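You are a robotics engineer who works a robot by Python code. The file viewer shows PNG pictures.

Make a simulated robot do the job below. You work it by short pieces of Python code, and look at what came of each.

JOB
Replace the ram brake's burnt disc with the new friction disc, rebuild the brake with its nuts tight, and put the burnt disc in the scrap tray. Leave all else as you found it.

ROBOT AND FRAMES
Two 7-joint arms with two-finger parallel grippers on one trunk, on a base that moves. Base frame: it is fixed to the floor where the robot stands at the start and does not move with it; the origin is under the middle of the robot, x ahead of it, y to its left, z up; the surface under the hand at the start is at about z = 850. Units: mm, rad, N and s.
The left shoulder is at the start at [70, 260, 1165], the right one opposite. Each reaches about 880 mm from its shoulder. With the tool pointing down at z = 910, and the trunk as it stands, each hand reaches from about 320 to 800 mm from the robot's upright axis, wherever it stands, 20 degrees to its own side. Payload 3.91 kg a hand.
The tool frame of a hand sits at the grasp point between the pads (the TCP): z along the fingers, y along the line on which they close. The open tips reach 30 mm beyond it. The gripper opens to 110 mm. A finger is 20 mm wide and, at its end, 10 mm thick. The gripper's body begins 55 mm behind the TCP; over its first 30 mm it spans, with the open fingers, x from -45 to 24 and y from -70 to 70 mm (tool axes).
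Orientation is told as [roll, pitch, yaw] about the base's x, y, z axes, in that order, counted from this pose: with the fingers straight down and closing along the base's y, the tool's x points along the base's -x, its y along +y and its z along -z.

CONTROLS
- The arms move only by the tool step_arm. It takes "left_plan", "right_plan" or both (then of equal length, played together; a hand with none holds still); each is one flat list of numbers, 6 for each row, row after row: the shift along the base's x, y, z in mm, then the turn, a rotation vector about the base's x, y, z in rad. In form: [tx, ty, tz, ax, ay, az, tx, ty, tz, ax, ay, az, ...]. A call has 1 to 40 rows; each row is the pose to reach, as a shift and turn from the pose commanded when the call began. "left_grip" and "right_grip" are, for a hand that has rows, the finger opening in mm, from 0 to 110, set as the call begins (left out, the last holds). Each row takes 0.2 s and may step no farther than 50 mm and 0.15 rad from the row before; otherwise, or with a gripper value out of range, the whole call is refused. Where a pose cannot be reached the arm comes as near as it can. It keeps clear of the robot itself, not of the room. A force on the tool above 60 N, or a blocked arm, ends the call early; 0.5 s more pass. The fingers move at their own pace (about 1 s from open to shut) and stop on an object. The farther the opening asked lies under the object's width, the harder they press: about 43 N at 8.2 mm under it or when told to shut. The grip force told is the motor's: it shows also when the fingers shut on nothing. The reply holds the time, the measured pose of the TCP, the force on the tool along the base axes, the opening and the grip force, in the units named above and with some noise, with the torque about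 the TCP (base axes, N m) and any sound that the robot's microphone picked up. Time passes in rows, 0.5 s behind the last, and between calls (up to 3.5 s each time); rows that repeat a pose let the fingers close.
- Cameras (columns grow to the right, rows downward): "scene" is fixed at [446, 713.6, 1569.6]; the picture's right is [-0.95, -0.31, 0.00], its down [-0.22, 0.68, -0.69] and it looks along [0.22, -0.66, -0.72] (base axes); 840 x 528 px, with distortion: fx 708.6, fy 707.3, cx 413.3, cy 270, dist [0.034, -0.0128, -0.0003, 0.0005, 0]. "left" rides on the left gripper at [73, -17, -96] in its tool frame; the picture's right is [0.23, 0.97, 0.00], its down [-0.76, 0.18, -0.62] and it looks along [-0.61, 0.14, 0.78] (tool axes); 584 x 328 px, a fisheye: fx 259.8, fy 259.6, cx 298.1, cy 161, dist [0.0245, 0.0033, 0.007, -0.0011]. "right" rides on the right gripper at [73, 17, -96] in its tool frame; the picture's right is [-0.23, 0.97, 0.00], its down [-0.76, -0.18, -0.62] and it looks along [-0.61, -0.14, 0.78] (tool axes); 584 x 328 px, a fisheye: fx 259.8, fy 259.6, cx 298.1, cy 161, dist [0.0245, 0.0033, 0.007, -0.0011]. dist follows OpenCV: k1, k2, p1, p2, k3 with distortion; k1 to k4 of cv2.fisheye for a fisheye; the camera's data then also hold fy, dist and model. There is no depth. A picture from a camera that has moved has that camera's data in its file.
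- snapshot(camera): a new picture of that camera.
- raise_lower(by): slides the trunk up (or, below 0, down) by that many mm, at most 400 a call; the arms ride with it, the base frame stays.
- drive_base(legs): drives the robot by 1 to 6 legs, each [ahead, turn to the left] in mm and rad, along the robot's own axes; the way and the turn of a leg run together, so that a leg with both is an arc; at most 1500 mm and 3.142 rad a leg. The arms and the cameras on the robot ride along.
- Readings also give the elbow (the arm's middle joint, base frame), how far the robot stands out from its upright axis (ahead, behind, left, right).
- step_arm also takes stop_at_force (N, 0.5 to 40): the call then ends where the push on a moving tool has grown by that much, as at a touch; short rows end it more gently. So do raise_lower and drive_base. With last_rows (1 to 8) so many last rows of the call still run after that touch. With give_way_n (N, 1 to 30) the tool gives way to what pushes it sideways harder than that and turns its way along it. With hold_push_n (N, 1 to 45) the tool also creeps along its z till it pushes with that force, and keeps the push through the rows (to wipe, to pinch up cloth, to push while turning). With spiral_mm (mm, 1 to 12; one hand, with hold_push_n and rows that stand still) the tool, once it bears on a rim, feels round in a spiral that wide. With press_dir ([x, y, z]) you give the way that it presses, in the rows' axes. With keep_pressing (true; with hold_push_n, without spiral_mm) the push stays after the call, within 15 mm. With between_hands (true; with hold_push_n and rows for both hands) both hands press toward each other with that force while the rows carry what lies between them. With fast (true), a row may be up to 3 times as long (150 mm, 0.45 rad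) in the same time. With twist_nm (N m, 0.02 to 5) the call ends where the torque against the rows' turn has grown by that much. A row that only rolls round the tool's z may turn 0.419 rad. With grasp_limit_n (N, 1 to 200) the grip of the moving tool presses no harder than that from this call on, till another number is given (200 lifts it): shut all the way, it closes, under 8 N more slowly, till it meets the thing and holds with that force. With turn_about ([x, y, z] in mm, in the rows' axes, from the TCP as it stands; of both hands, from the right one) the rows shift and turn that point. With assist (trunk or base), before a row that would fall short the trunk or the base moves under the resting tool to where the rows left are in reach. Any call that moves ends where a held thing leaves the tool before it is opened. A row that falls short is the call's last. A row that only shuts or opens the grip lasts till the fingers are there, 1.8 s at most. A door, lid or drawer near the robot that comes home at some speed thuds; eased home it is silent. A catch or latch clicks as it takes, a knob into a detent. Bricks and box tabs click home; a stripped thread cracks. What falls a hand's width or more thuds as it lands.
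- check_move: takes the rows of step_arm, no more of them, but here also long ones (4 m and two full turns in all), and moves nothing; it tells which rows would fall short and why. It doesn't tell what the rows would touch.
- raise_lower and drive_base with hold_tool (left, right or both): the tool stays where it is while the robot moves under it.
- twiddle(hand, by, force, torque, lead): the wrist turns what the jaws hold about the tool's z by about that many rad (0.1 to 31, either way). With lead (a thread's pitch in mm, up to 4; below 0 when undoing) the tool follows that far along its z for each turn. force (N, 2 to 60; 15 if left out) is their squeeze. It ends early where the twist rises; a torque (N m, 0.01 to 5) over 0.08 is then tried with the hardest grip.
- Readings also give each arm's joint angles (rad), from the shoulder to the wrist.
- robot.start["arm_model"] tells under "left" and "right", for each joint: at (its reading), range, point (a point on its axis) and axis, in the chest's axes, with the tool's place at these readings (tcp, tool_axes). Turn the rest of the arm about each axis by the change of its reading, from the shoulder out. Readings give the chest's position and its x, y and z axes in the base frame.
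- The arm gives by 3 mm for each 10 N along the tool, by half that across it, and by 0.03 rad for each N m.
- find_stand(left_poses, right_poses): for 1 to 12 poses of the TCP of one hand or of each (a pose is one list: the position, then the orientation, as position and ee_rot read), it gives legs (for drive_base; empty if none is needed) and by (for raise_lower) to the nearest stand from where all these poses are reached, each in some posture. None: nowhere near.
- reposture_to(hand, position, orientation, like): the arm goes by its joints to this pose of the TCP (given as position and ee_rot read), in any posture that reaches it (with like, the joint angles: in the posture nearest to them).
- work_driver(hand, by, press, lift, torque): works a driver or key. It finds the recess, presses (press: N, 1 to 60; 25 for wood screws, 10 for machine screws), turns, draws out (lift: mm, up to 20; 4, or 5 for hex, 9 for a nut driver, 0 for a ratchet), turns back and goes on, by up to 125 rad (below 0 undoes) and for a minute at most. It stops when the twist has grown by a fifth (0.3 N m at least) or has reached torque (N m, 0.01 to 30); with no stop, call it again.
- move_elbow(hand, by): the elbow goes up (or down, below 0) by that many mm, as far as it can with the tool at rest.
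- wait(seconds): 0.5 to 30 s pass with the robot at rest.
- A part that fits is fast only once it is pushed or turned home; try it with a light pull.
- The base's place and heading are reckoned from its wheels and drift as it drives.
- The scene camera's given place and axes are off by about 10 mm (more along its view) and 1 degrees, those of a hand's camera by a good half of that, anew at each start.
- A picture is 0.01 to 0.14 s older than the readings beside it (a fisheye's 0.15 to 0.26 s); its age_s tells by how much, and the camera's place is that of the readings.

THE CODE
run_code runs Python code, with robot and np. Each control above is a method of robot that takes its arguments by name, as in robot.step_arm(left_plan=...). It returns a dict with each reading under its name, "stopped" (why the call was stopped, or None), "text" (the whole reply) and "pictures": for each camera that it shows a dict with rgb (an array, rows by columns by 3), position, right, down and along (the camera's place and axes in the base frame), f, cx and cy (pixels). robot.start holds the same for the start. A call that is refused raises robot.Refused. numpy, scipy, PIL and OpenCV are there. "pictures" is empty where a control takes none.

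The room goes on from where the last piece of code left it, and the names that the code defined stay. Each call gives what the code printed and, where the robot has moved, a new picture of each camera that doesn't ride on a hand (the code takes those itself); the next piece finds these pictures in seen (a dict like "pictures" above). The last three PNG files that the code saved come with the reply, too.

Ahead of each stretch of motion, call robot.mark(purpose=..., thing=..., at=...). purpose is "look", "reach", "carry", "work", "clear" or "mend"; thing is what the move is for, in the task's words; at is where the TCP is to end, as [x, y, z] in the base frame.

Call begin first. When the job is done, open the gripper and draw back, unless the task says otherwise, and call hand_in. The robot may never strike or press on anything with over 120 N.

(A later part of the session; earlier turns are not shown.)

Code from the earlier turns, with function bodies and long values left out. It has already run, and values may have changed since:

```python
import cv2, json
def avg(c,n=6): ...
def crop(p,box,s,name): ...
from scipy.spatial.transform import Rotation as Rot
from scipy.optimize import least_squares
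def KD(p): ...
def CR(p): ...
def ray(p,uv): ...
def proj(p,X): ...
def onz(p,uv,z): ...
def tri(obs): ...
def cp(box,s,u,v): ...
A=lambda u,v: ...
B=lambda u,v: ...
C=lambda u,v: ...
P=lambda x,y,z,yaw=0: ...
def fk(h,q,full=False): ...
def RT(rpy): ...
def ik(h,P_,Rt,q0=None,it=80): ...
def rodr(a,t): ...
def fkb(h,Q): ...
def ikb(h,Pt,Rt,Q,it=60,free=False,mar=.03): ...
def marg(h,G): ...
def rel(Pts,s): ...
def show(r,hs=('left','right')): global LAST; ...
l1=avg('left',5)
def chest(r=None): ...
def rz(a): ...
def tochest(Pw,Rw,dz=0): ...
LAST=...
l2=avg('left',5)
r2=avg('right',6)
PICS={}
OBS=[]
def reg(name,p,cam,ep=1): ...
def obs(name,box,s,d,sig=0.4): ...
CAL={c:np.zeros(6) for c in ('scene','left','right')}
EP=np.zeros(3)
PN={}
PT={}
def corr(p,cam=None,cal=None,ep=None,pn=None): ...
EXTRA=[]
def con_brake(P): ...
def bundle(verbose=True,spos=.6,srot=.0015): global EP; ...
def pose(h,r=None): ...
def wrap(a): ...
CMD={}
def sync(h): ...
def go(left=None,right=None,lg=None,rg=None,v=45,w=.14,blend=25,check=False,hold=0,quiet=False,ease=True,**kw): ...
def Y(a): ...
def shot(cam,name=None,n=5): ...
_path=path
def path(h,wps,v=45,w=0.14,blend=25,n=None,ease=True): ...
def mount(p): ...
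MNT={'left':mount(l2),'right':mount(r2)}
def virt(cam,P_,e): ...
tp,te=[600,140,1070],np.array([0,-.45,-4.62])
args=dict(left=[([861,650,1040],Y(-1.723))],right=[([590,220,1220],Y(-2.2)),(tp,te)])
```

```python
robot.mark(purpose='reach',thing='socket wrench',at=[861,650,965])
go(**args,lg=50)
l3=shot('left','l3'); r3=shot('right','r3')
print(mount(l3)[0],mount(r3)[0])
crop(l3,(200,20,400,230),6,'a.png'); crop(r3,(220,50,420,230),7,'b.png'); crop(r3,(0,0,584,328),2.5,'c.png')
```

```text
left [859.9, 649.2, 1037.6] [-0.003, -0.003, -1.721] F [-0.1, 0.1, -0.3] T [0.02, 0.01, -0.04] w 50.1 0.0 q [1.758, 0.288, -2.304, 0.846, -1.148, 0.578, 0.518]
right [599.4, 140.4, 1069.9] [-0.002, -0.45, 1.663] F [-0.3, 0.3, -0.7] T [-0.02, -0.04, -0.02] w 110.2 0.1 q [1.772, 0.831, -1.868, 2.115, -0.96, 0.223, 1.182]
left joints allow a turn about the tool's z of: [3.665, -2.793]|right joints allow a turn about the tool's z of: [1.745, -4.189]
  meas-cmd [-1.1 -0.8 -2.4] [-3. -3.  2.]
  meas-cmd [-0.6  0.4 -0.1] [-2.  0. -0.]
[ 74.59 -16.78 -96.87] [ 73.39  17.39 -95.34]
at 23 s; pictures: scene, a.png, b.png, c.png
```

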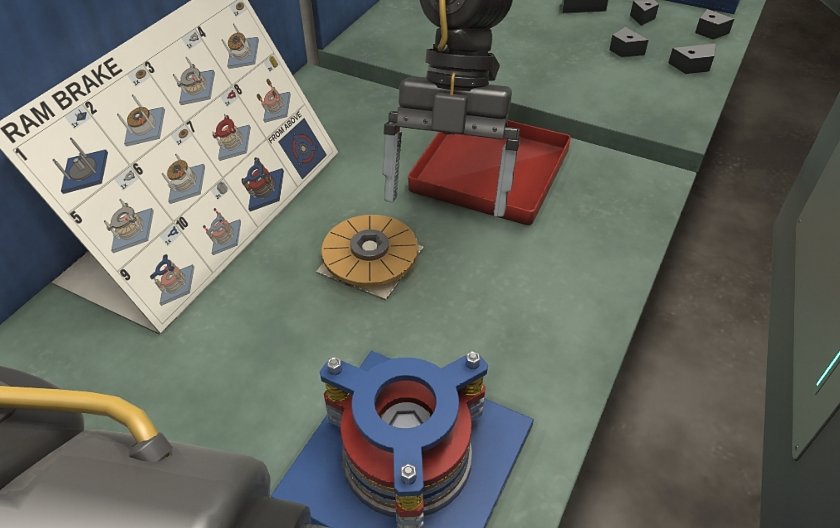

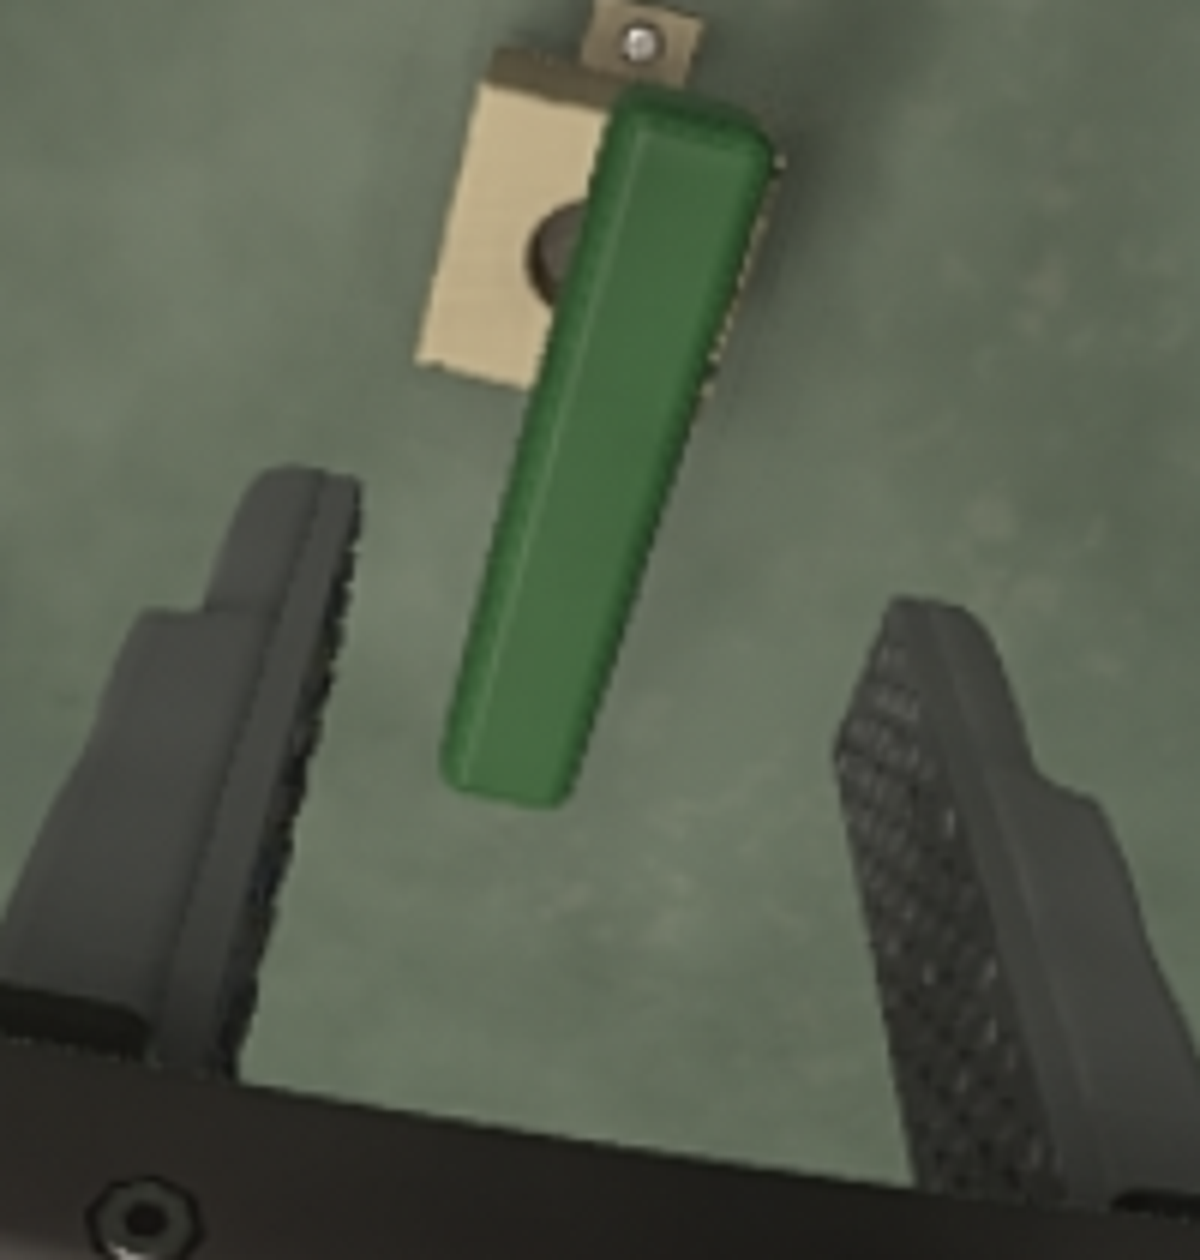

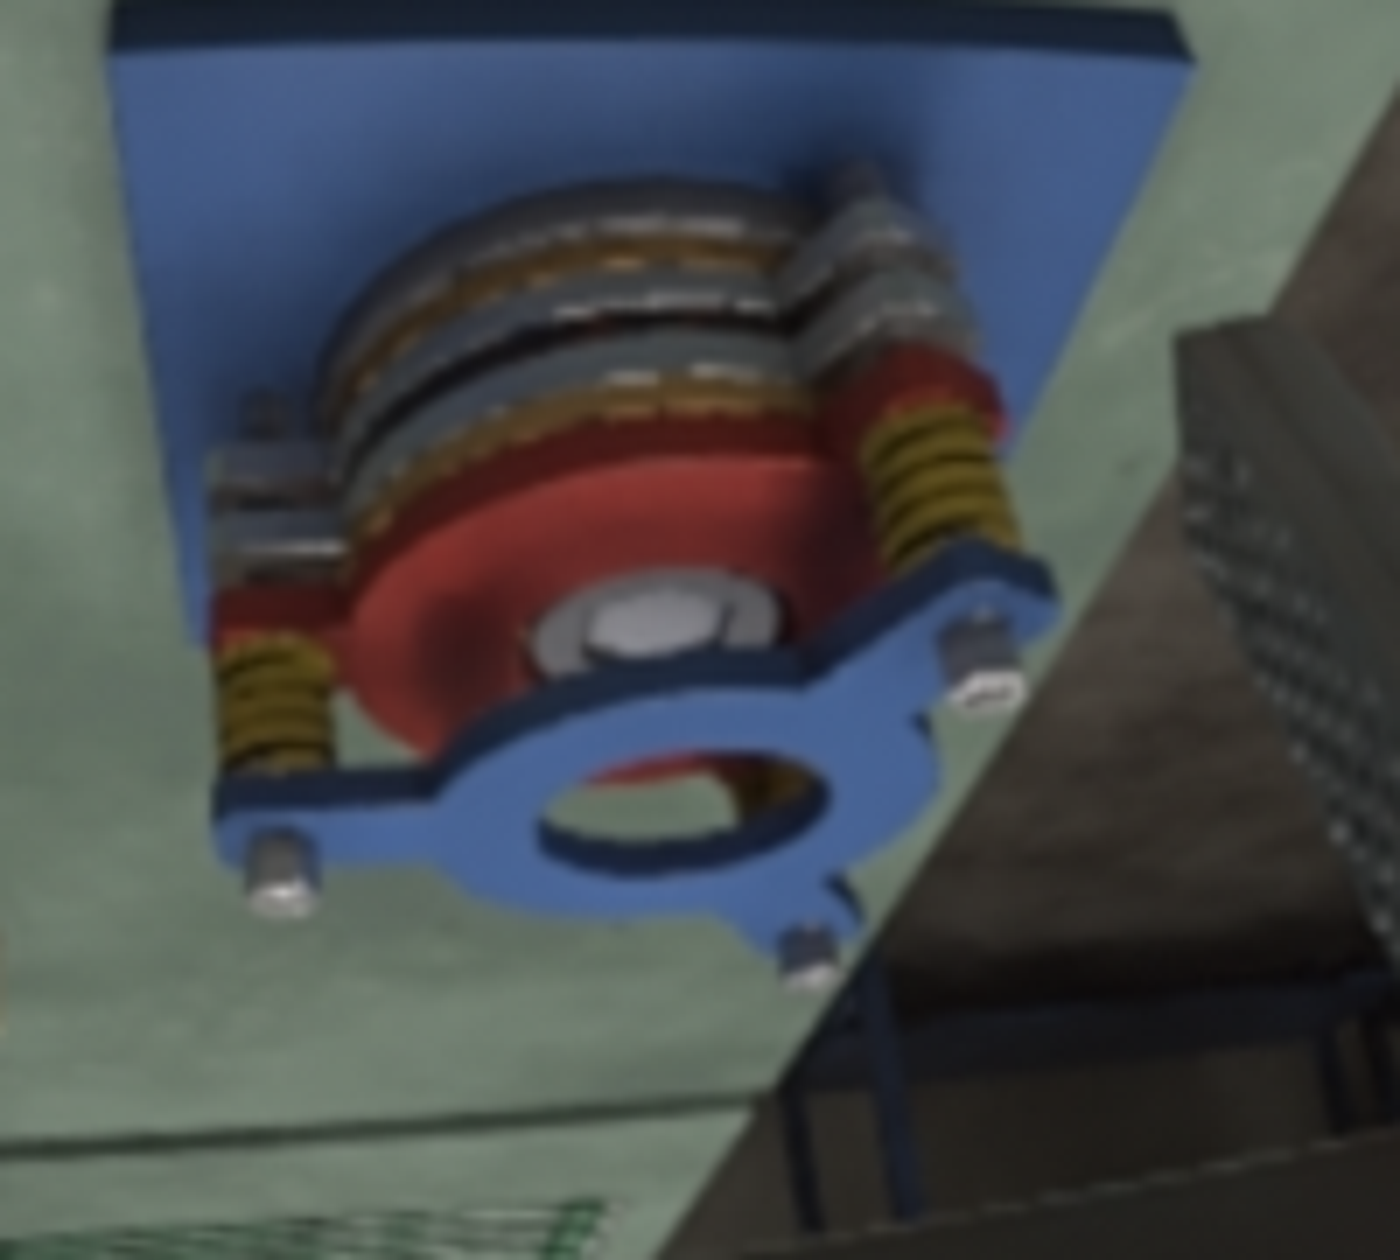

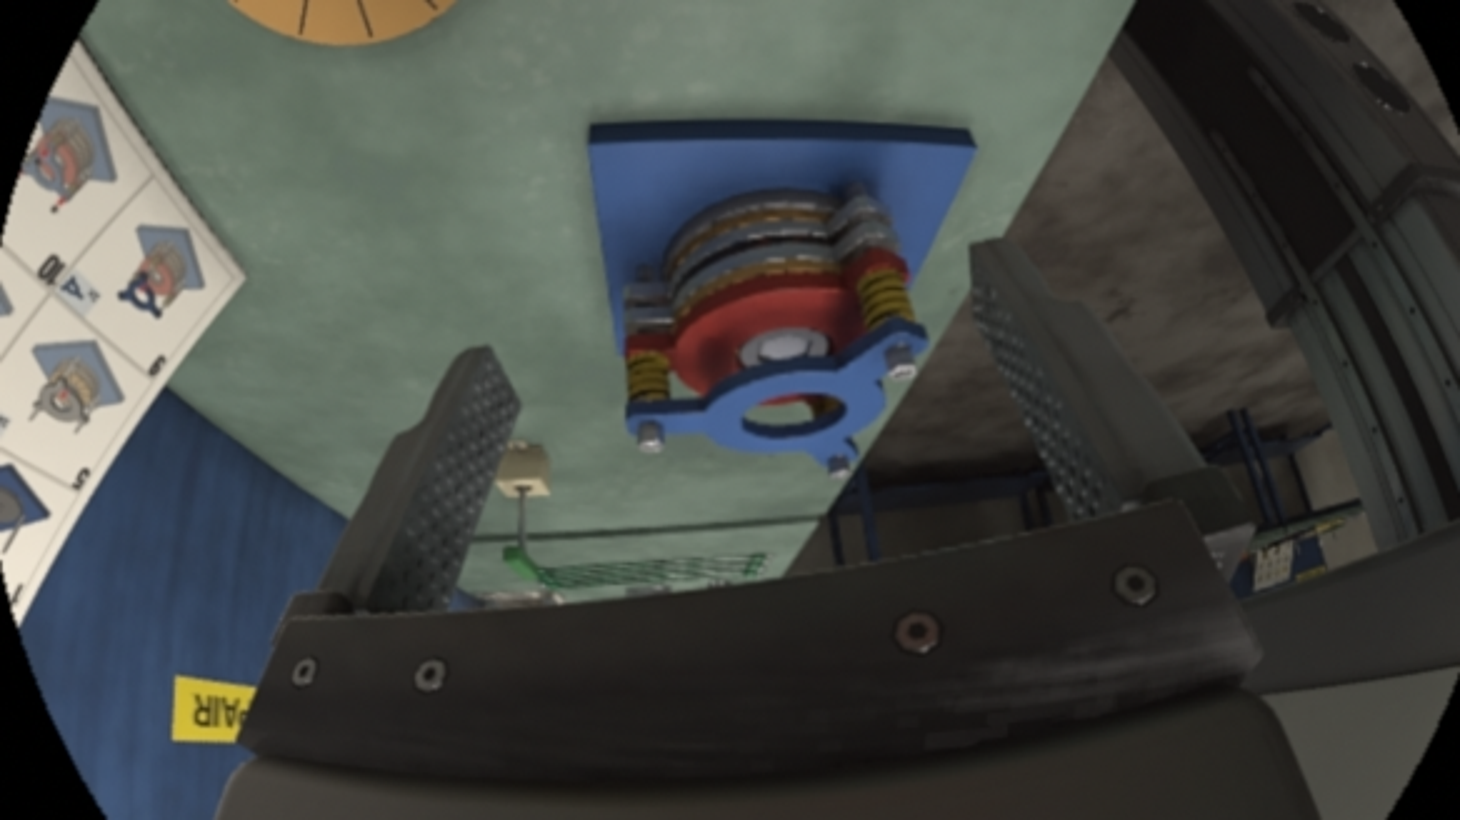

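```python
obs('l3',(200,20),6,dict(BB=(481,81),BA=(416,363),BS=(641,43)),.3)
obs('r3',(220,50),7,dict(N1=(810,972),N2=(986,692),N3=(283,899),PFR=(108,53),PNR=(1196,64)),.4)
obs('r3',(0,0),2.5,dict(SH1=(246,278),BH=(524,489)),.7)
obs('l2',(280,35),10,dict(H1=(712,397,.7),H2=(143,1012,.7)))
obs('l3',(200,20),6,dict(H1=(642,132,.7),H2=(466,790,.7)))
bundle()
q=corr(l3)
for z in (968,972,976):
    c=onz(q,[cp((200,20),6,*u) for u in [(642,132),(757,160),(560,800),(466,790)]],z)
    d=(c[0]+c[1]-c[2]-c[3])/2
    print(z,c.mean(0),np.linalg.norm(d),np.degrees(np.arctan2(d[1],d[0])),np.linalg.norm(c[0]-c[1]),np.linalg.norm(c[2]-c[3]))
```

```text
cost 51.568871423411196 102
scene [-2.02 10.39  7.93] [ 0.78  0.38 -0.49] +- [2.73 3.49 3.65] [0.18 0.25 0.21]
left [-2.58 -0.84 -5.34] [ 0.32 -0.19  0.46] +- [1.68 2.15 2.94] [0.2  0.24 0.22]
right [ 3.14 -1.86  2.36] [ 0.09 -0.61  0.1 ] +- [1.6  2.54 2.78] [0.15 0.22 0.2 ]
drift [-10.49  10.3 ] -0.4053012051041955
sc rms 0.20 [] 
l0 rms 0.34 [] (array([-0.14, -0.12, -0.46]), array([ 0.09,  0.72, -0.05]))
r0 rms 0.35 [] (array([ 0.11,  0.16, -0.17]), array([-0.19,  0.49, -0.28]))
l1 rms 0.35 [] (array([ 0.16, -0.16,  0.21]), array([-0.26, -0.58,  0.01]))
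r1 rms 0.23 [] (array([-0.46, -0.1 ,  0.1 ]), array([-0.09,  0.6 , -1.55]))
l2 rms 0.34 [] (array([0.22, 0.36, 0.23]), array([ 0.55, -0.18, -0.16]))
r2 rms 0.29 [] (array([ 0.32, -0.06,  0.37]), array([-0.67, -1.21, -1.02]))
l3 rms 0.26 [] (array([-0.13, -0.21,  0.02]), array([-0.65,  0.3 ,  0.32]))
r3 rms 0.75 [('N1', [np.float64(1.0), np.float64(0.8)]), ('BH', [np.float64(1.9), np.float64(-0.4)])] (array([-0.09,  0.14, -0.3 ]), array([-0.02, -0.3 , 11.22]))
BA [829.26 630.33 887.58] +- [1.21 1.1  3.6 ]
BB [837.07 679.38 887.4 ] +- [1.33 1.27 3.6 ]
BC [887.18 669.67 887.51] +- [2.51 1.86 3.6 ]
BD [875.09 622.92 887.56] +- [1.74 1.47 3.6 ]
BH [857.9  650.53 887.51] +- [1.4  1.25 3.59]
BS [862.9  681.95 851.32] +- [1.49 1.36 3.92]
DP [723.75  85.05 875.85] +- [2.42 2.42 3.74]
H1 [859.2  693.24 974.41] +- [1.56 1.57 4.58]
H2 [845.29 607.43 976.94] +- [1.34 2.11 4.21]
N1 [549.73 437.28 985.09] +- [0.94 0.95 3.04]
N2 [526.88 301.37 985.17] +- [1.28 1.18 3.03]
N3 [655.96 349.58 985.07] +- [1.03 0.95 3.05]
PFL [696.61 449.53 864.92] +- [0.94 0.91 3.04]
PFR [662.62 243.4  864.93] +- [1.41 1.31 3.04]
PNL [491.54 483.32 864.93] +- [1.06 1.15 3.04]
PNR [457.64 277.36 864.96] +- [1.57 1.4  3.04]
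S1 [786.7  130.84 850.96] +- [2.34 2.35 3.53]
S2 [678.58 149.21 850.96] +- [2.07 1.98 3.52]
S3 [660.99  40.3  850.93] +- [2.49 2.43 3.52]
SH1 [931.82 288.37 851.26] +- [2.21 1.93 3.45]
968 [858.6  645.52 968.  ] 91.03964682481367 80.8092937818488 12.850000793493892 12.931006536898176
972 [858.44 647.49 972.  ] 88.89727477282011 80.80929378184884 12.547610752141358 12.626710244293808
976 [858.28 649.46 976.  ] 86.75490272082658 80.80929378184877 12.245220710788807 12.322413951689441
at 23 s; pictures: none, as the robot has not moved
```

```python
r3b=shot('right'); l3b=shot('left')
for a,b in ((r3,r3b),(l3,l3b)):
    print(a['position'],b['position'],Rot.from_matrix(CR(a).T@CR(b)).as_rotvec()*1000,a['age_s'],b['age_s'])
    g=lambda p:cv2.cvtColor(p['rgb'],cv2.COLOR_RGB2GRAY)[20:190,230:380].astype(np.float32)
    print(cv2.phaseCorrelate(g(a),g(b)))
crop(r3b,(220,50,420,230),7,'b.png')
```

```text
[ 591.8   31.7 1123.8] [ 591.8   31.7 1123.8] [0. 0. 0.] 0.214 0.214
((0.0022367154514597587, 0.0002974410039087161), 0.9794428083631728)
[ 854.8  725.7 1134.3] [ 854.8  725.7 1134.3] [0. 0. 0.] 0.192 0.192
((0.009806696024114103, -0.0011502817624347017), 0.9963402022609005)
at 23 s; pictures: b.png
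```

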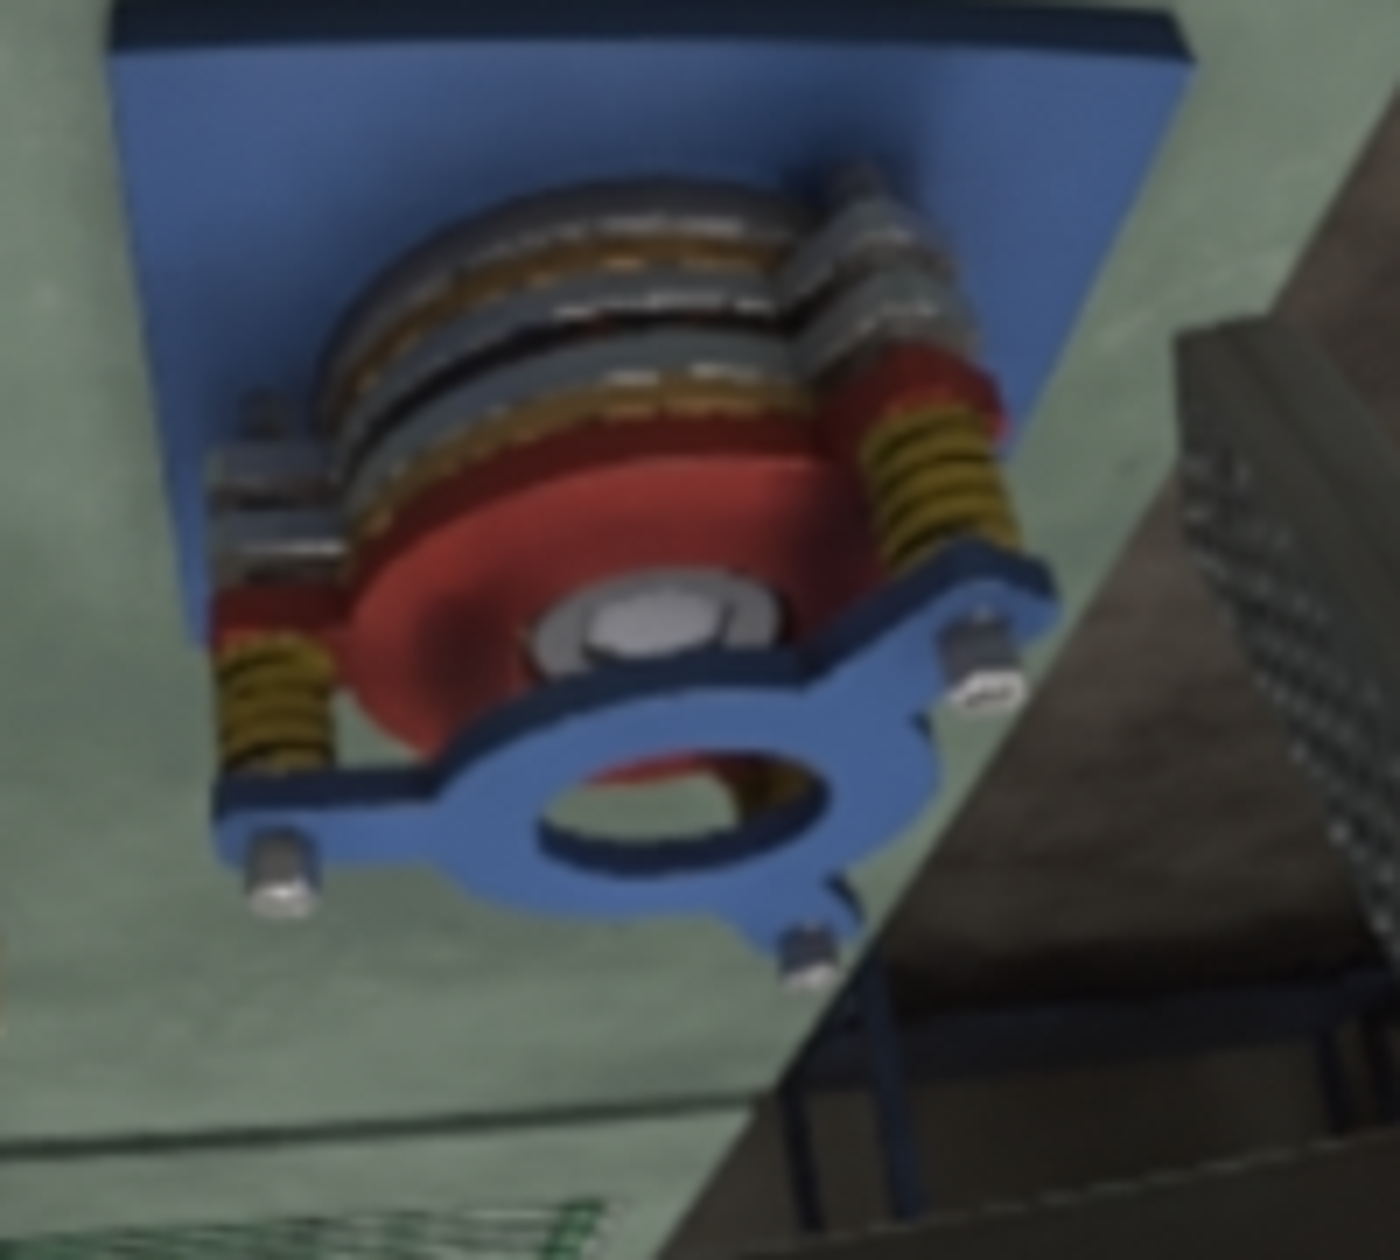

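```python
r=robot.wait(seconds=0.5); show(r)
r3b=shot('right'); l3b=shot('left')
for a,b in ((r3,r3b),(l3,l3b)):
    print(a['position'],b['position'],Rot.from_matrix(CR(a).T@CR(b)).as_rotvec()*1000,a['age_s'],b['age_s'],mount(b)[0])
    g=lambda p:cv2.cvtColor(p['rgb'],cv2.COLOR_RGB2GRAY)[20:190,230:380].astype(np.float32)
    print(cv2.phaseCorrelate(g(a),g(b)))
crop(r3b,(220,50,420,230),7,'b.png'); crop(l3b,(200,20,400,230),6,'a.png')
```

```text
left [860.0, 649.3, 1037.8] [-0.003, -0.001, -1.721] F [1.1, 0.7, 0.3] T [-0.02, 0.01, 0.04] w 50.1 0.0 q [1.758, 0.288, -2.302, 0.848, -1.148, 0.576, 0.518]
right [599.3, 140.4, 1070.0] [-0.001, -0.45, 1.665] F [0.6, -0.2, 0.3] T [0.0, 0.05, -0.03] w 110.2 0.0 q [1.773, 0.831, -1.868, 2.115, -0.962, 0.225, 1.18]
[ 591.8   31.7 1123.8] [ 591.8   31.7 1124. ] [ 0.59  0.05 -1.75] 0.214 0.224 [ 73.32  17.6  -95.41]
((5.1769072324477605, -0.6879681661719275), 0.7947439224808305)
[ 854.8  725.7 1134.3] [ 854.8  725.8 1134.4] [-0.13  0.7   0.09] 0.192 0.202 [ 74.76 -16.88 -96.62]
((-0.22016786543137812, 0.19464440157840102), 1.0253083826700846)
at 24 s; pictures: scene, b.png, a.png
```

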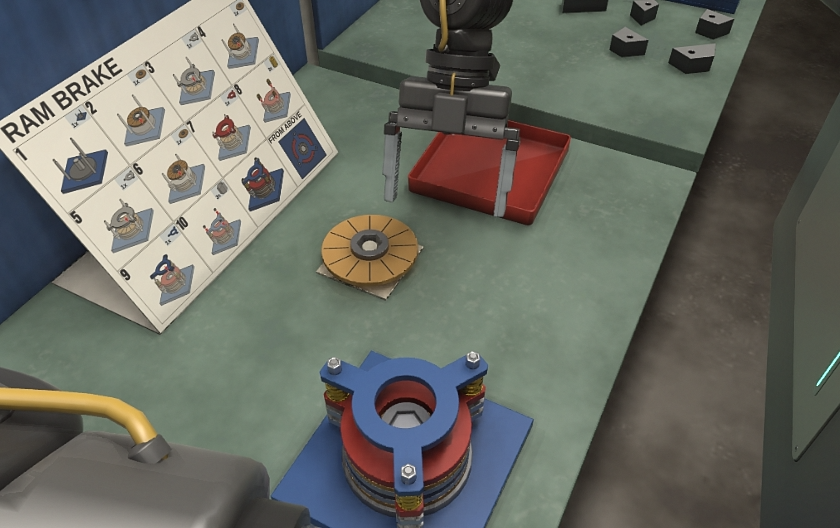

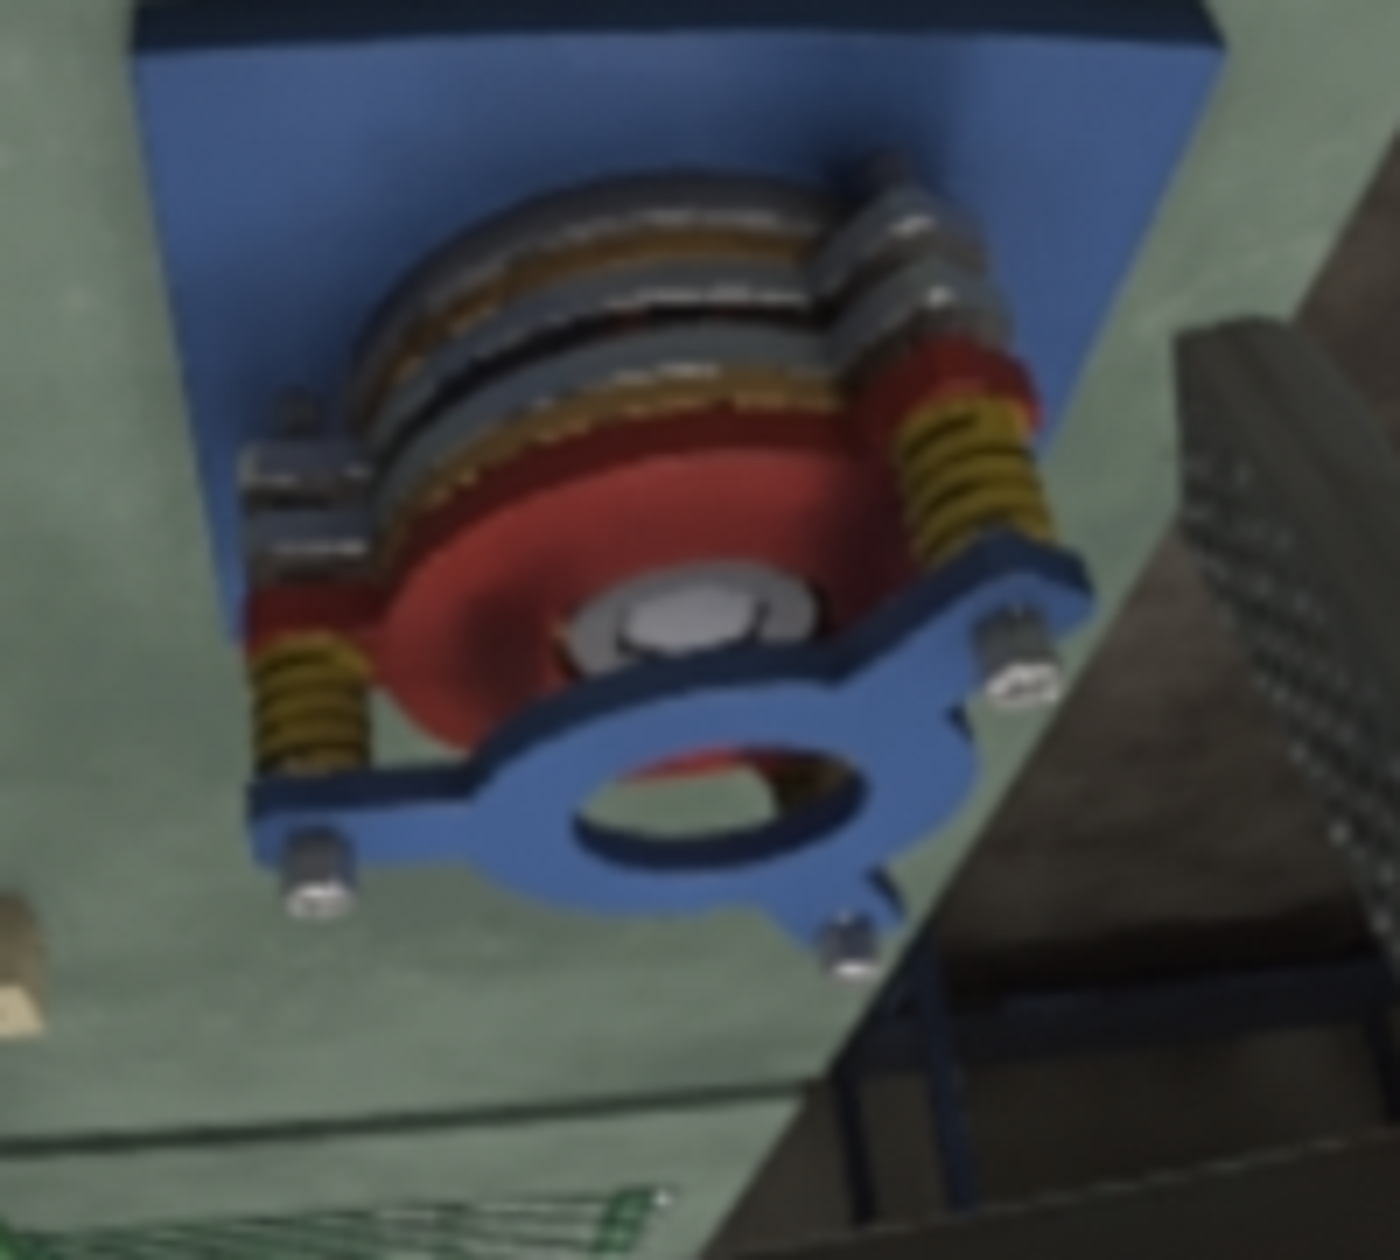

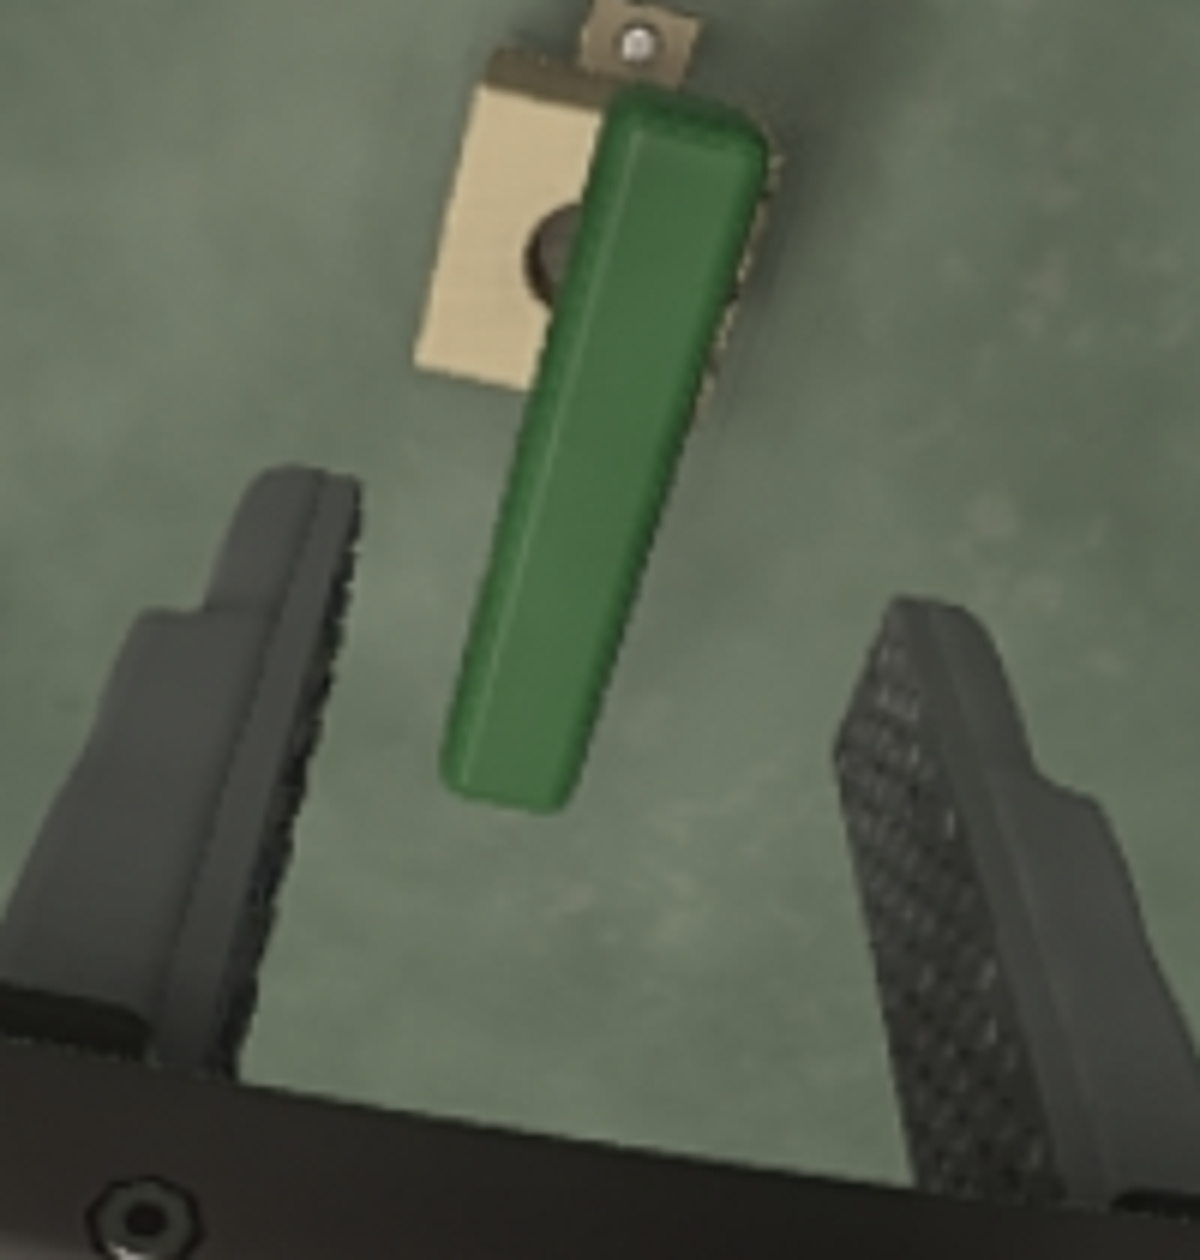

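```python
reg('r3',r3b,'right'); reg('l3',l3b,'left'); PN.pop('r3'); 
OBS[:]=[o for o in OBS if o[0]!='r3']
obs('l3',(200,20),6,dict(BB=(480,82),BA=(415,364),BS=(638,43)),.3)
obs('l3',(200,20),6,dict(H1=(638,132,.7),H2=(464,794,.7)))
obs('r3',(220,50),7,dict(N1=(852,963),N2=(1024,683),N3=(321,899),PFR=(131,56),PNR=(1228,48)),.4)
LOOSE={'l1':2.5,'r1':2.5,'l2':2.0}
import inspect
src=inspect.getsource(bundle) if False else None
def bundle(verbose=True,spos=.6,srot=.0015,pts=None):
    global EP
    names=sorted({o[1] for o in OBS}); pn=[n for n in PICS if PICS[n][1]!='scene' and any(o[0]==n for o in OBS)]
    for k in names:
        if k not in PT:
            oo=[(corr(PICS[o[0]][0]),o[2]) for o in OBS if o[1]==k]
            PT[k]=tri(oo)[0] if len(oo)>1 else onz(oo[0][0],oo[0][1],890)
    x0=np.r_[CAL['scene'],CAL['left'],CAL['right'],EP,np.concatenate([PN.get(n,np.zeros(6)) for n in pn]),np.concatenate([PT[k] for k in names])]
    by={n:[o for o in OBS if o[0]==n] for n in PICS}
    def unpack(x):
        cal=dict(scene=x[:6],left=x[6:12],right=x[12:18]); i=21+6*len(pn)
        return cal,x[18:21],{n:x[21+6*j:27+6*j] for j,n in enumerate(pn)},{k:x[i+3*j:i+3*j+3] for j,k in enumerate(names)}
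    def res(x,det=False):
        cal,ep,pp,P=unpack(x); o=[];D={}
        for n,(p,cam,e) in PICS.items():
            if not by[n]: continue
            q=corr(p,cam,cal[cam],ep if e==0 else None,pp.get(n,np.zeros(6)))
            d=proj(q,np.array([P[b[1]] for b in by[n]]))-np.array([b[2] for b in by[n]]); D[n]=d
            o.append((d/np.array([b[3] for b in by[n]])[:,None]).ravel())
        if det: return D
        o+=[cal['scene']/[15,15,20,.025,.025,.025],cal['left']/[4,4,5,.012,.012,.012],cal['right']/[4,4,5,.012,.012,.012],ep/[10,10,.02]]+[pp[n]/([spos]*3+[srot]*3)/LOOSE.get(n,1) for n in pn]
        for f in EXTRA: o.append(np.array(f(P) if f.__code__.co_argcount==1 else f(P,cal)))
        return np.concatenate(o)
    s=least_squares(res,x0,x_scale='jac',loss='soft_l1',f_scale=2,max_nfev=25)
    cal,EP,pp,P=unpack(s.x); CAL.update(cal); PN.update(pp); PT.update(P)
    cov=np.linalg.pinv(s.jac.T@s.jac,rcond=1e-14); sd=unpack(np.sqrt(np.diag(cov)))
    if verbose:
        print('cost',s.cost,len(s.fun)-len(s.x))
        for c in cal: print(c,cal[c][:3],np.degrees(cal[c][3:]),'+-',sd[0][c][:3],np.degrees(sd[0][c][3:]))
        print('drift',EP[:2],np.degrees(EP[2]))
        for n,d in res(s.x,True).items(): print(n,'rms %.2f'%np.sqrt((d**2).mean()),[(b[1],v.round(1)) for b,v in zip(by[n],d) if np.abs(v).max()>2*b[3]],*((pp[n][:3].round(1),(pp[n][3:]*1000).round(1)) if n in pp else ()))
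        for k in (pts or names): print(k,P[k],'+-',sd[3][k])
bundle()
crop(l3b,(200,80,420,210),7,'a.png'); crop(l1,(130,70,450,200),4.7,'b.png'); crop(r3b,(130,70,450,200),4.7,'c.png')
```

```text
cost 28.612651125253446 98
scene [-0.34 10.12  3.98] [ 0.69  0.28 -0.69] +- [2.87 3.49 3.57] [0.18 0.26 0.23]
left [-2.04  0.01 -5.28] [0.36 0.   0.27] +- [1.88 2.34 2.9 ] [0.21 0.26 0.25]
right [ 3.21 -3.55 -0.93] [ 0.29 -0.22 -0.15] +- [1.68 2.62 2.65] [0.17 0.21 0.2 ]
drift [-13.79   8.57] -0.3053008761827528
sc rms 0.19 []
l0 rms 0.31 [] [-0.1 -0.1 -0.2] [-0.   0.3 -0.2]
r0 rms 0.31 [] [ 0.1  0.2 -0.1] [ 0.2  0.5 -0. ]
l1 rms 0.35 [] [-0.1 -0.2  0.5] [ 0.2 -0.1 -0. ]
r1 rms 0.18 [] [-1.  -0.3  0.1] [ 0.2  0.9 -0.4]
l2 rms 0.31 [] [0.3 0.5 0.7] [ 0.9  0.4 -0.1]
r2 rms 0.26 [] [0.1 0.  0.4] [-0.2 -0.6  0.4]
l3 rms 0.24 [] [-0.  -0.2 -0. ] [-0.7  0.1  0.3]
r3 rms 0.44 [('N1', array([0.2, 1.1]))] [ 0.1  0.1 -0.3] [ 0.1  0.2 -0.3]
BA [829.42 629.52 888.06] +- [1.43 1.37 3.91]
BB [837.48 678.59 887.88] +- [1.55 1.59 3.91]
BC [887.67 668.6  887.99] +- [2.68 2.13 3.92]
BD [875.26 621.89 888.04] +- [1.94 1.69 3.92]
BH [858.1  649.63 887.99] +- [1.63 1.54 3.91]
BS [863.03 681.18 852.26] +- [1.71 1.69 4.32]
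DP [721.78  80.97 875.59] +- [2.43 2.28 3.82]
H1 [859.35 692.74 976.03] +- [1.75 1.85 4.7 ]
H2 [845.25 606.89 978.38] +- [1.54 2.28 4.36]
N1 [547.69 436.45 985.14] +- [0.9  1.02 3.06]
N2 [524.23 299.74 985.18] +- [1.14 1.17 3.05]
N3 [654.32 347.78 985.18] +- [0.99 0.95 3.07]
PFL [696.11 447.92 864.11] +- [1.04 1.02 3.11]
PFR [661.21 240.64 864.24] +- [1.37 1.2  3.11]
PNL [489.52 482.74 864.16] +- [1.08 1.26 3.11]
PNR [454.63 275.61 864.13] +- [1.4  1.4  3.11]
S1 [785.43 126.62 850.38] +- [2.39 2.23 3.61]
S2 [676.6  145.73 850.38] +- [2.05 1.86 3.6 ]
S3 [658.51  36.08 850.36] +- [2.47 2.29 3.61]
SH1 [930.54 285.88 851.61] +- [3.4  2.87 4.88]
at 24 s; pictures: a.png, b.png, c.png
```

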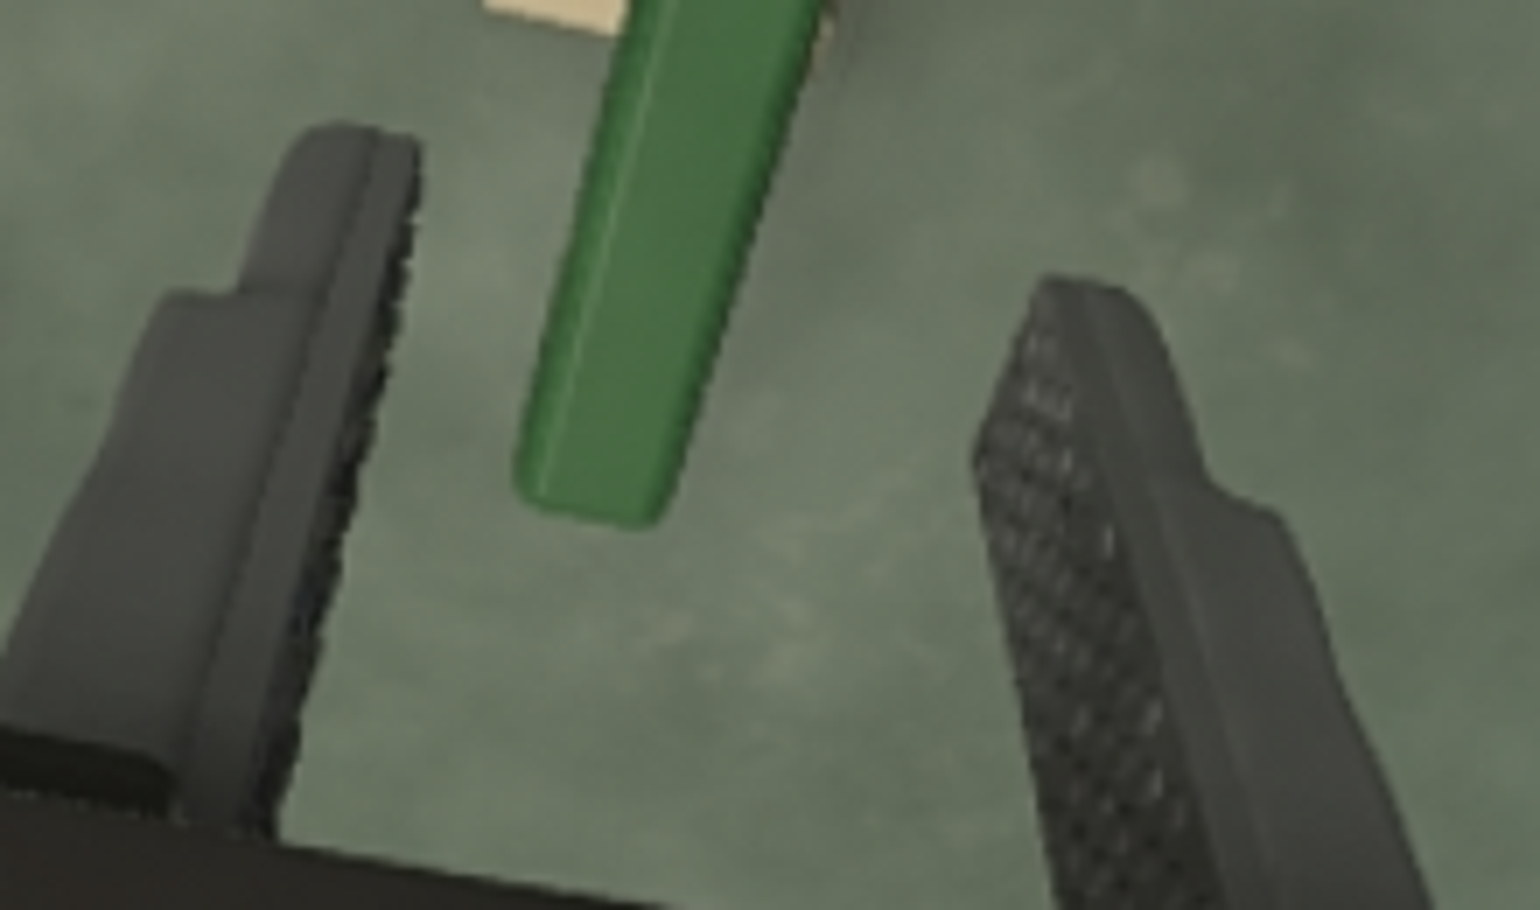

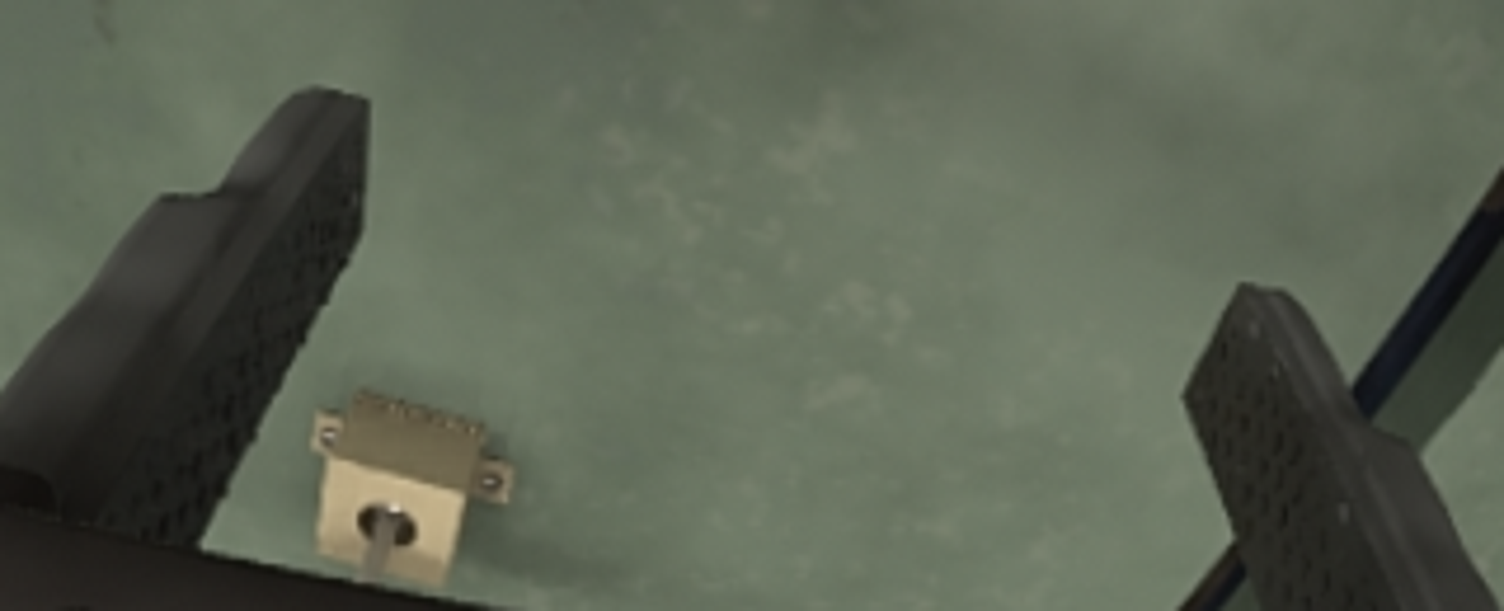

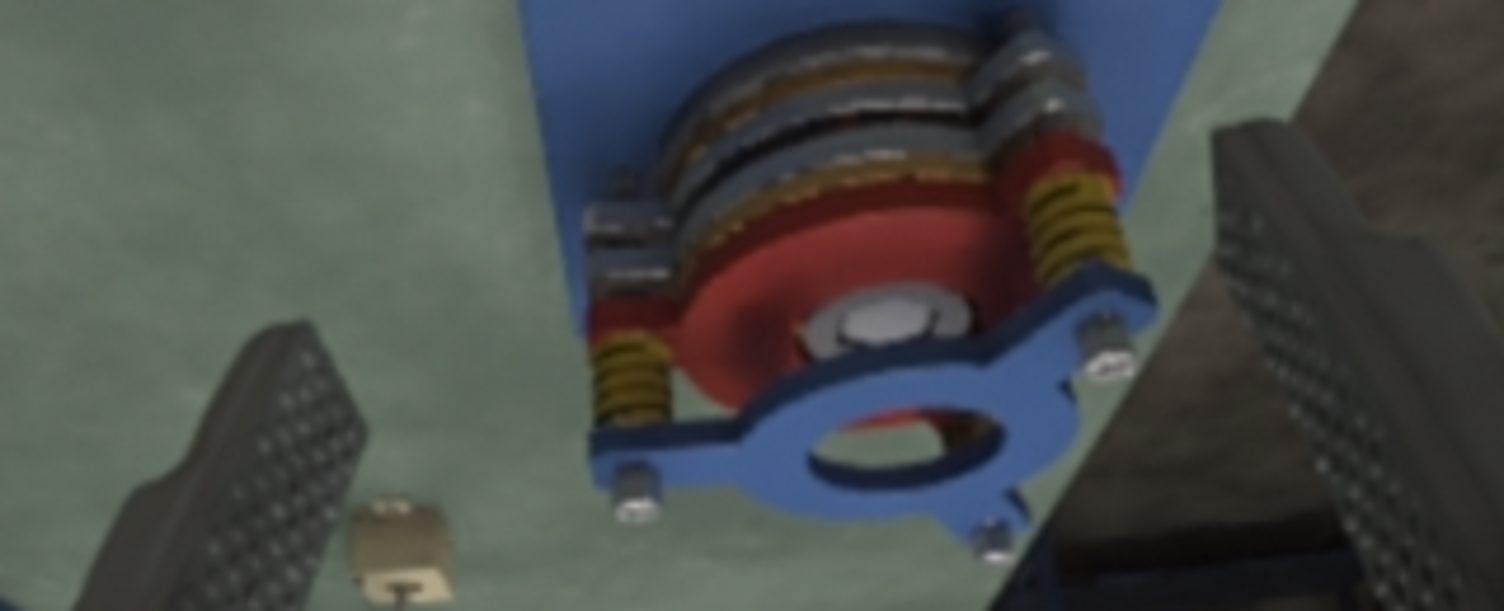

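```python
def orth(M): u,s,vt=np.linalg.svd(M); return u@vt
MNT={'left':(np.array([73,-17,-96.]),orth(np.mean([mount(p)[1] for p in (l2,l3,l3b)],0))),'right':(np.array([73,17,-96.]),orth(np.mean([mount(p)[1] for p in (r2,r3,r3b)],0)))}
def toolcam(cam,cal=None):
    q=dict(l2 if cam=='left' else r2); R=MNT[cam][1]; q.update(position=MNT[cam][0],right=R[0],down=R[1],along=R[2],name=None)
    return corr(q,cam,cal)
def ctcp(p):
    q=corr(p,cal=np.zeros(6)); Rt=CR(q).T@MNT[p['cam']][1]
    return q['position']-Rt@MNT[p['cam']][0],Rt
FO=[('left',110.1,-1,1,cp((130,70),4.7,370,101)),('left',110.1,-1,-1,cp((130,70),4.7,364,237)),('left',110.1,1,1,cp((130,70),4.7,1243,283)),('left',110.1,1,-1,cp((130,70),4.7,1184,397)),
('left',50.1,-1,1,cp((200,80),7,421,141)),('left',50.1,1,1,cp((200,80),7,1042,277)),('left',50.1,1,-1,cp((200,80),7,972,457)),
('right',110.2,-1,1,cp((130,70),4.7,307,319)),('right',110.2,-1,-1,cp((130,70),4.7,370,428)),('right',110.2,1,1,cp((130,70),4.7,1213,132)),('right',110.2,1,-1,cp((130,70),4.7,1217,257))]
def fres(cal,g):
    return np.array([proj(toolcam(c,cal[c]),[g[0] if sx>0 else g[1],sy*(w/2+g[3]),g[2] if sx>0 else g[4]])-uv for c,w,sy,sx,uv in FO])
print(fres(CAL,[9.5,-9.5,29.5,0,29.5]))
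s=least_squares(lambda g:np.r_[fres(CAL,g).ravel(),(g-[9.5,-9.5,29.5,0,29.5])*.05],[9.5,-9.5,29.5,0,29.5]); print(s.x,fres(CAL,s.x))
```

```text
[[ 1.31  2.42]
 [ 1.09  2.06]
 [-1.48  2.31]
 [-1.1   1.83]
 [ 2.15  3.18]
 [-0.8   1.99]
 [-0.98  2.03]
 [ 3.29 -0.12]
 [ 2.65  0.77]
 [-0.95  0.36]
 [-0.48  2.99]]
[10.75 -8.22 29.25  0.73 29.85] [[ 0.08  0.4 ]
 [ 0.18 -0.26]
 [ 0.47  1.14]
 [ 0.53  0.19]
 [ 1.16  1.15]
 [ 1.14  0.68]
 [ 0.71  0.29]
 [ 1.27 -1.31]
 [ 0.97 -0.9 ]
 [ 0.34 -1.71]
 [ 0.48  0.62]]
at 24 s; pictures: none, as the robot has not moved
```

```python
def con_f(P,cal): return fres(cal,[9.5,-9.5,29.5,0.6,29.5]).ravel()/0.8
EXTRA.append(con_f)
bundle()
print(fres(CAL,[9.5,-9.5,29.5,0.6,29.5]).T)
q=corr(l3b); T,Rt=ctcp(l3b); print('tcp',T)
for z in (972,976,980):
    c=onz(q,[cp((200,20),6,*u) for u in [(638,132),(752,160),(560,806),(464,794)]],z)
    d=(c[0]+c[1]-c[2]-c[3])/2
    print(z,c.mean(0),np.linalg.norm(d),np.degrees(np.arctan2(d[1],d[0])))
```

```text
cost 34.46161963987047 120
scene [-1.82 10.34  5.55] [ 0.71  0.16 -0.76] +- [2.35 2.24 1.87] [0.17 0.18 0.16]
left [-1.64  1.42 -4.42] [0.29 0.14 0.15] +- [0.57 0.56 0.58] [0.2  0.18 0.14]
right [ 4.06 -3.07  0.3 ] [ 0.25 -0.17 -0.24] +- [0.45 0.5  0.62] [0.15 0.12 0.12]
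drift [-14.33   9.11] -0.29935407441362466
sc rms 0.19 []
l0 rms 0.33 [] [-0.1 -0.3 -0.3] [-0.2  0.3 -0.3]
r0 rms 0.31 [] [ 0.   0.3 -0. ] [0.7 0.4 0.2]
l1 rms 0.36 [] [-0.2 -0.6  0.5] [-0.1 -0.2 -0.8]
r1 rms 0.18 [] [-1.4 -0.3  0.4] [-0.   1.  -0.7]
l2 rms 0.32 [] [0.1 0.4 0.4] [1.1 0.5 0.1]
r2 rms 0.26 [] [-0.   0.   0.4] [-0.4 -0.1  0.2]
l3 rms 0.25 [] [ 0.  -0.1 -0. ] [-0.5 -0.   0.3]
r3 rms 0.45 [('N1', array([0.1, 1.2]))] [ 0.3  0.1 -0.3] [ 0.3 -0.1 -0.7]
BA [829.62 628.67 888.77] +- [0.7  0.84 1.83]
BB [837.81 677.59 888.59] +- [0.73 0.75 1.84]
BC [887.79 667.49 888.7 ] +- [2.12 1.51 1.86]
BD [875.31 620.94 888.75] +- [1.29 1.19 1.86]
BH [858.28 648.66 888.7 ] +- [0.85 0.84 1.83]
BS [863.29 680.1  853.  ] +- [0.87 0.82 2.42]
DP [720.76  81.79 876.11] +- [1.62 1.81 2.44]
H1 [859.71 691.55 976.68] +- [0.82 1.02 3.38]
H2 [845.39 606.1  979.03] +- [0.76 2.06 2.86]
N1 [548.06 436.63 985.47] +- [0.68 0.7  0.84]
N2 [524.37 300.36 985.5 ] +- [0.68 0.69 0.84]
N3 [654.18 347.98 985.5 ] +- [0.71 0.7  0.86]
PFL [695.97 447.75 864.76] +- [0.84 0.81 1.07]
PFR [660.71 241.12 864.88] +- [0.83 0.77 1.07]
PNL [490.07 482.93 864.81] +- [0.83 0.87 1.06]
PNR [454.82 276.43 864.78] +- [0.85 0.82 1.06]
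S1 [784.27 127.23 851.  ] +- [1.64 1.77 2.12]
S2 [675.85 146.45 851.01] +- [1.37 1.44 2.1 ]
S3 [657.55  37.17 850.98] +- [1.55 1.69 2.1 ]
SH1 [928.74 286.05 852.93] +- [3.   2.55 3.76]
[[-0.28 -0.37 -0.27  0.13  0.67  0.24  0.07  0.61  0.19 -0.52  0.03]
 [-0.03 -0.15  0.15 -0.09  0.55 -0.25  0.06 -0.51  0.51 -1.26  1.72]]
tcp [ 860.51  650.78 1038.5 ]
972 [858.81 644.74 972.  ] 89.95011526553942 80.67935797613995
976 [858.67 646.72 976.  ] 87.79171344151924 80.67935797613994
980 [858.53 648.7  980.  ] 85.63331161749917 80.6793579761399
at 24 s; pictures: none, as the robot has not moved
```

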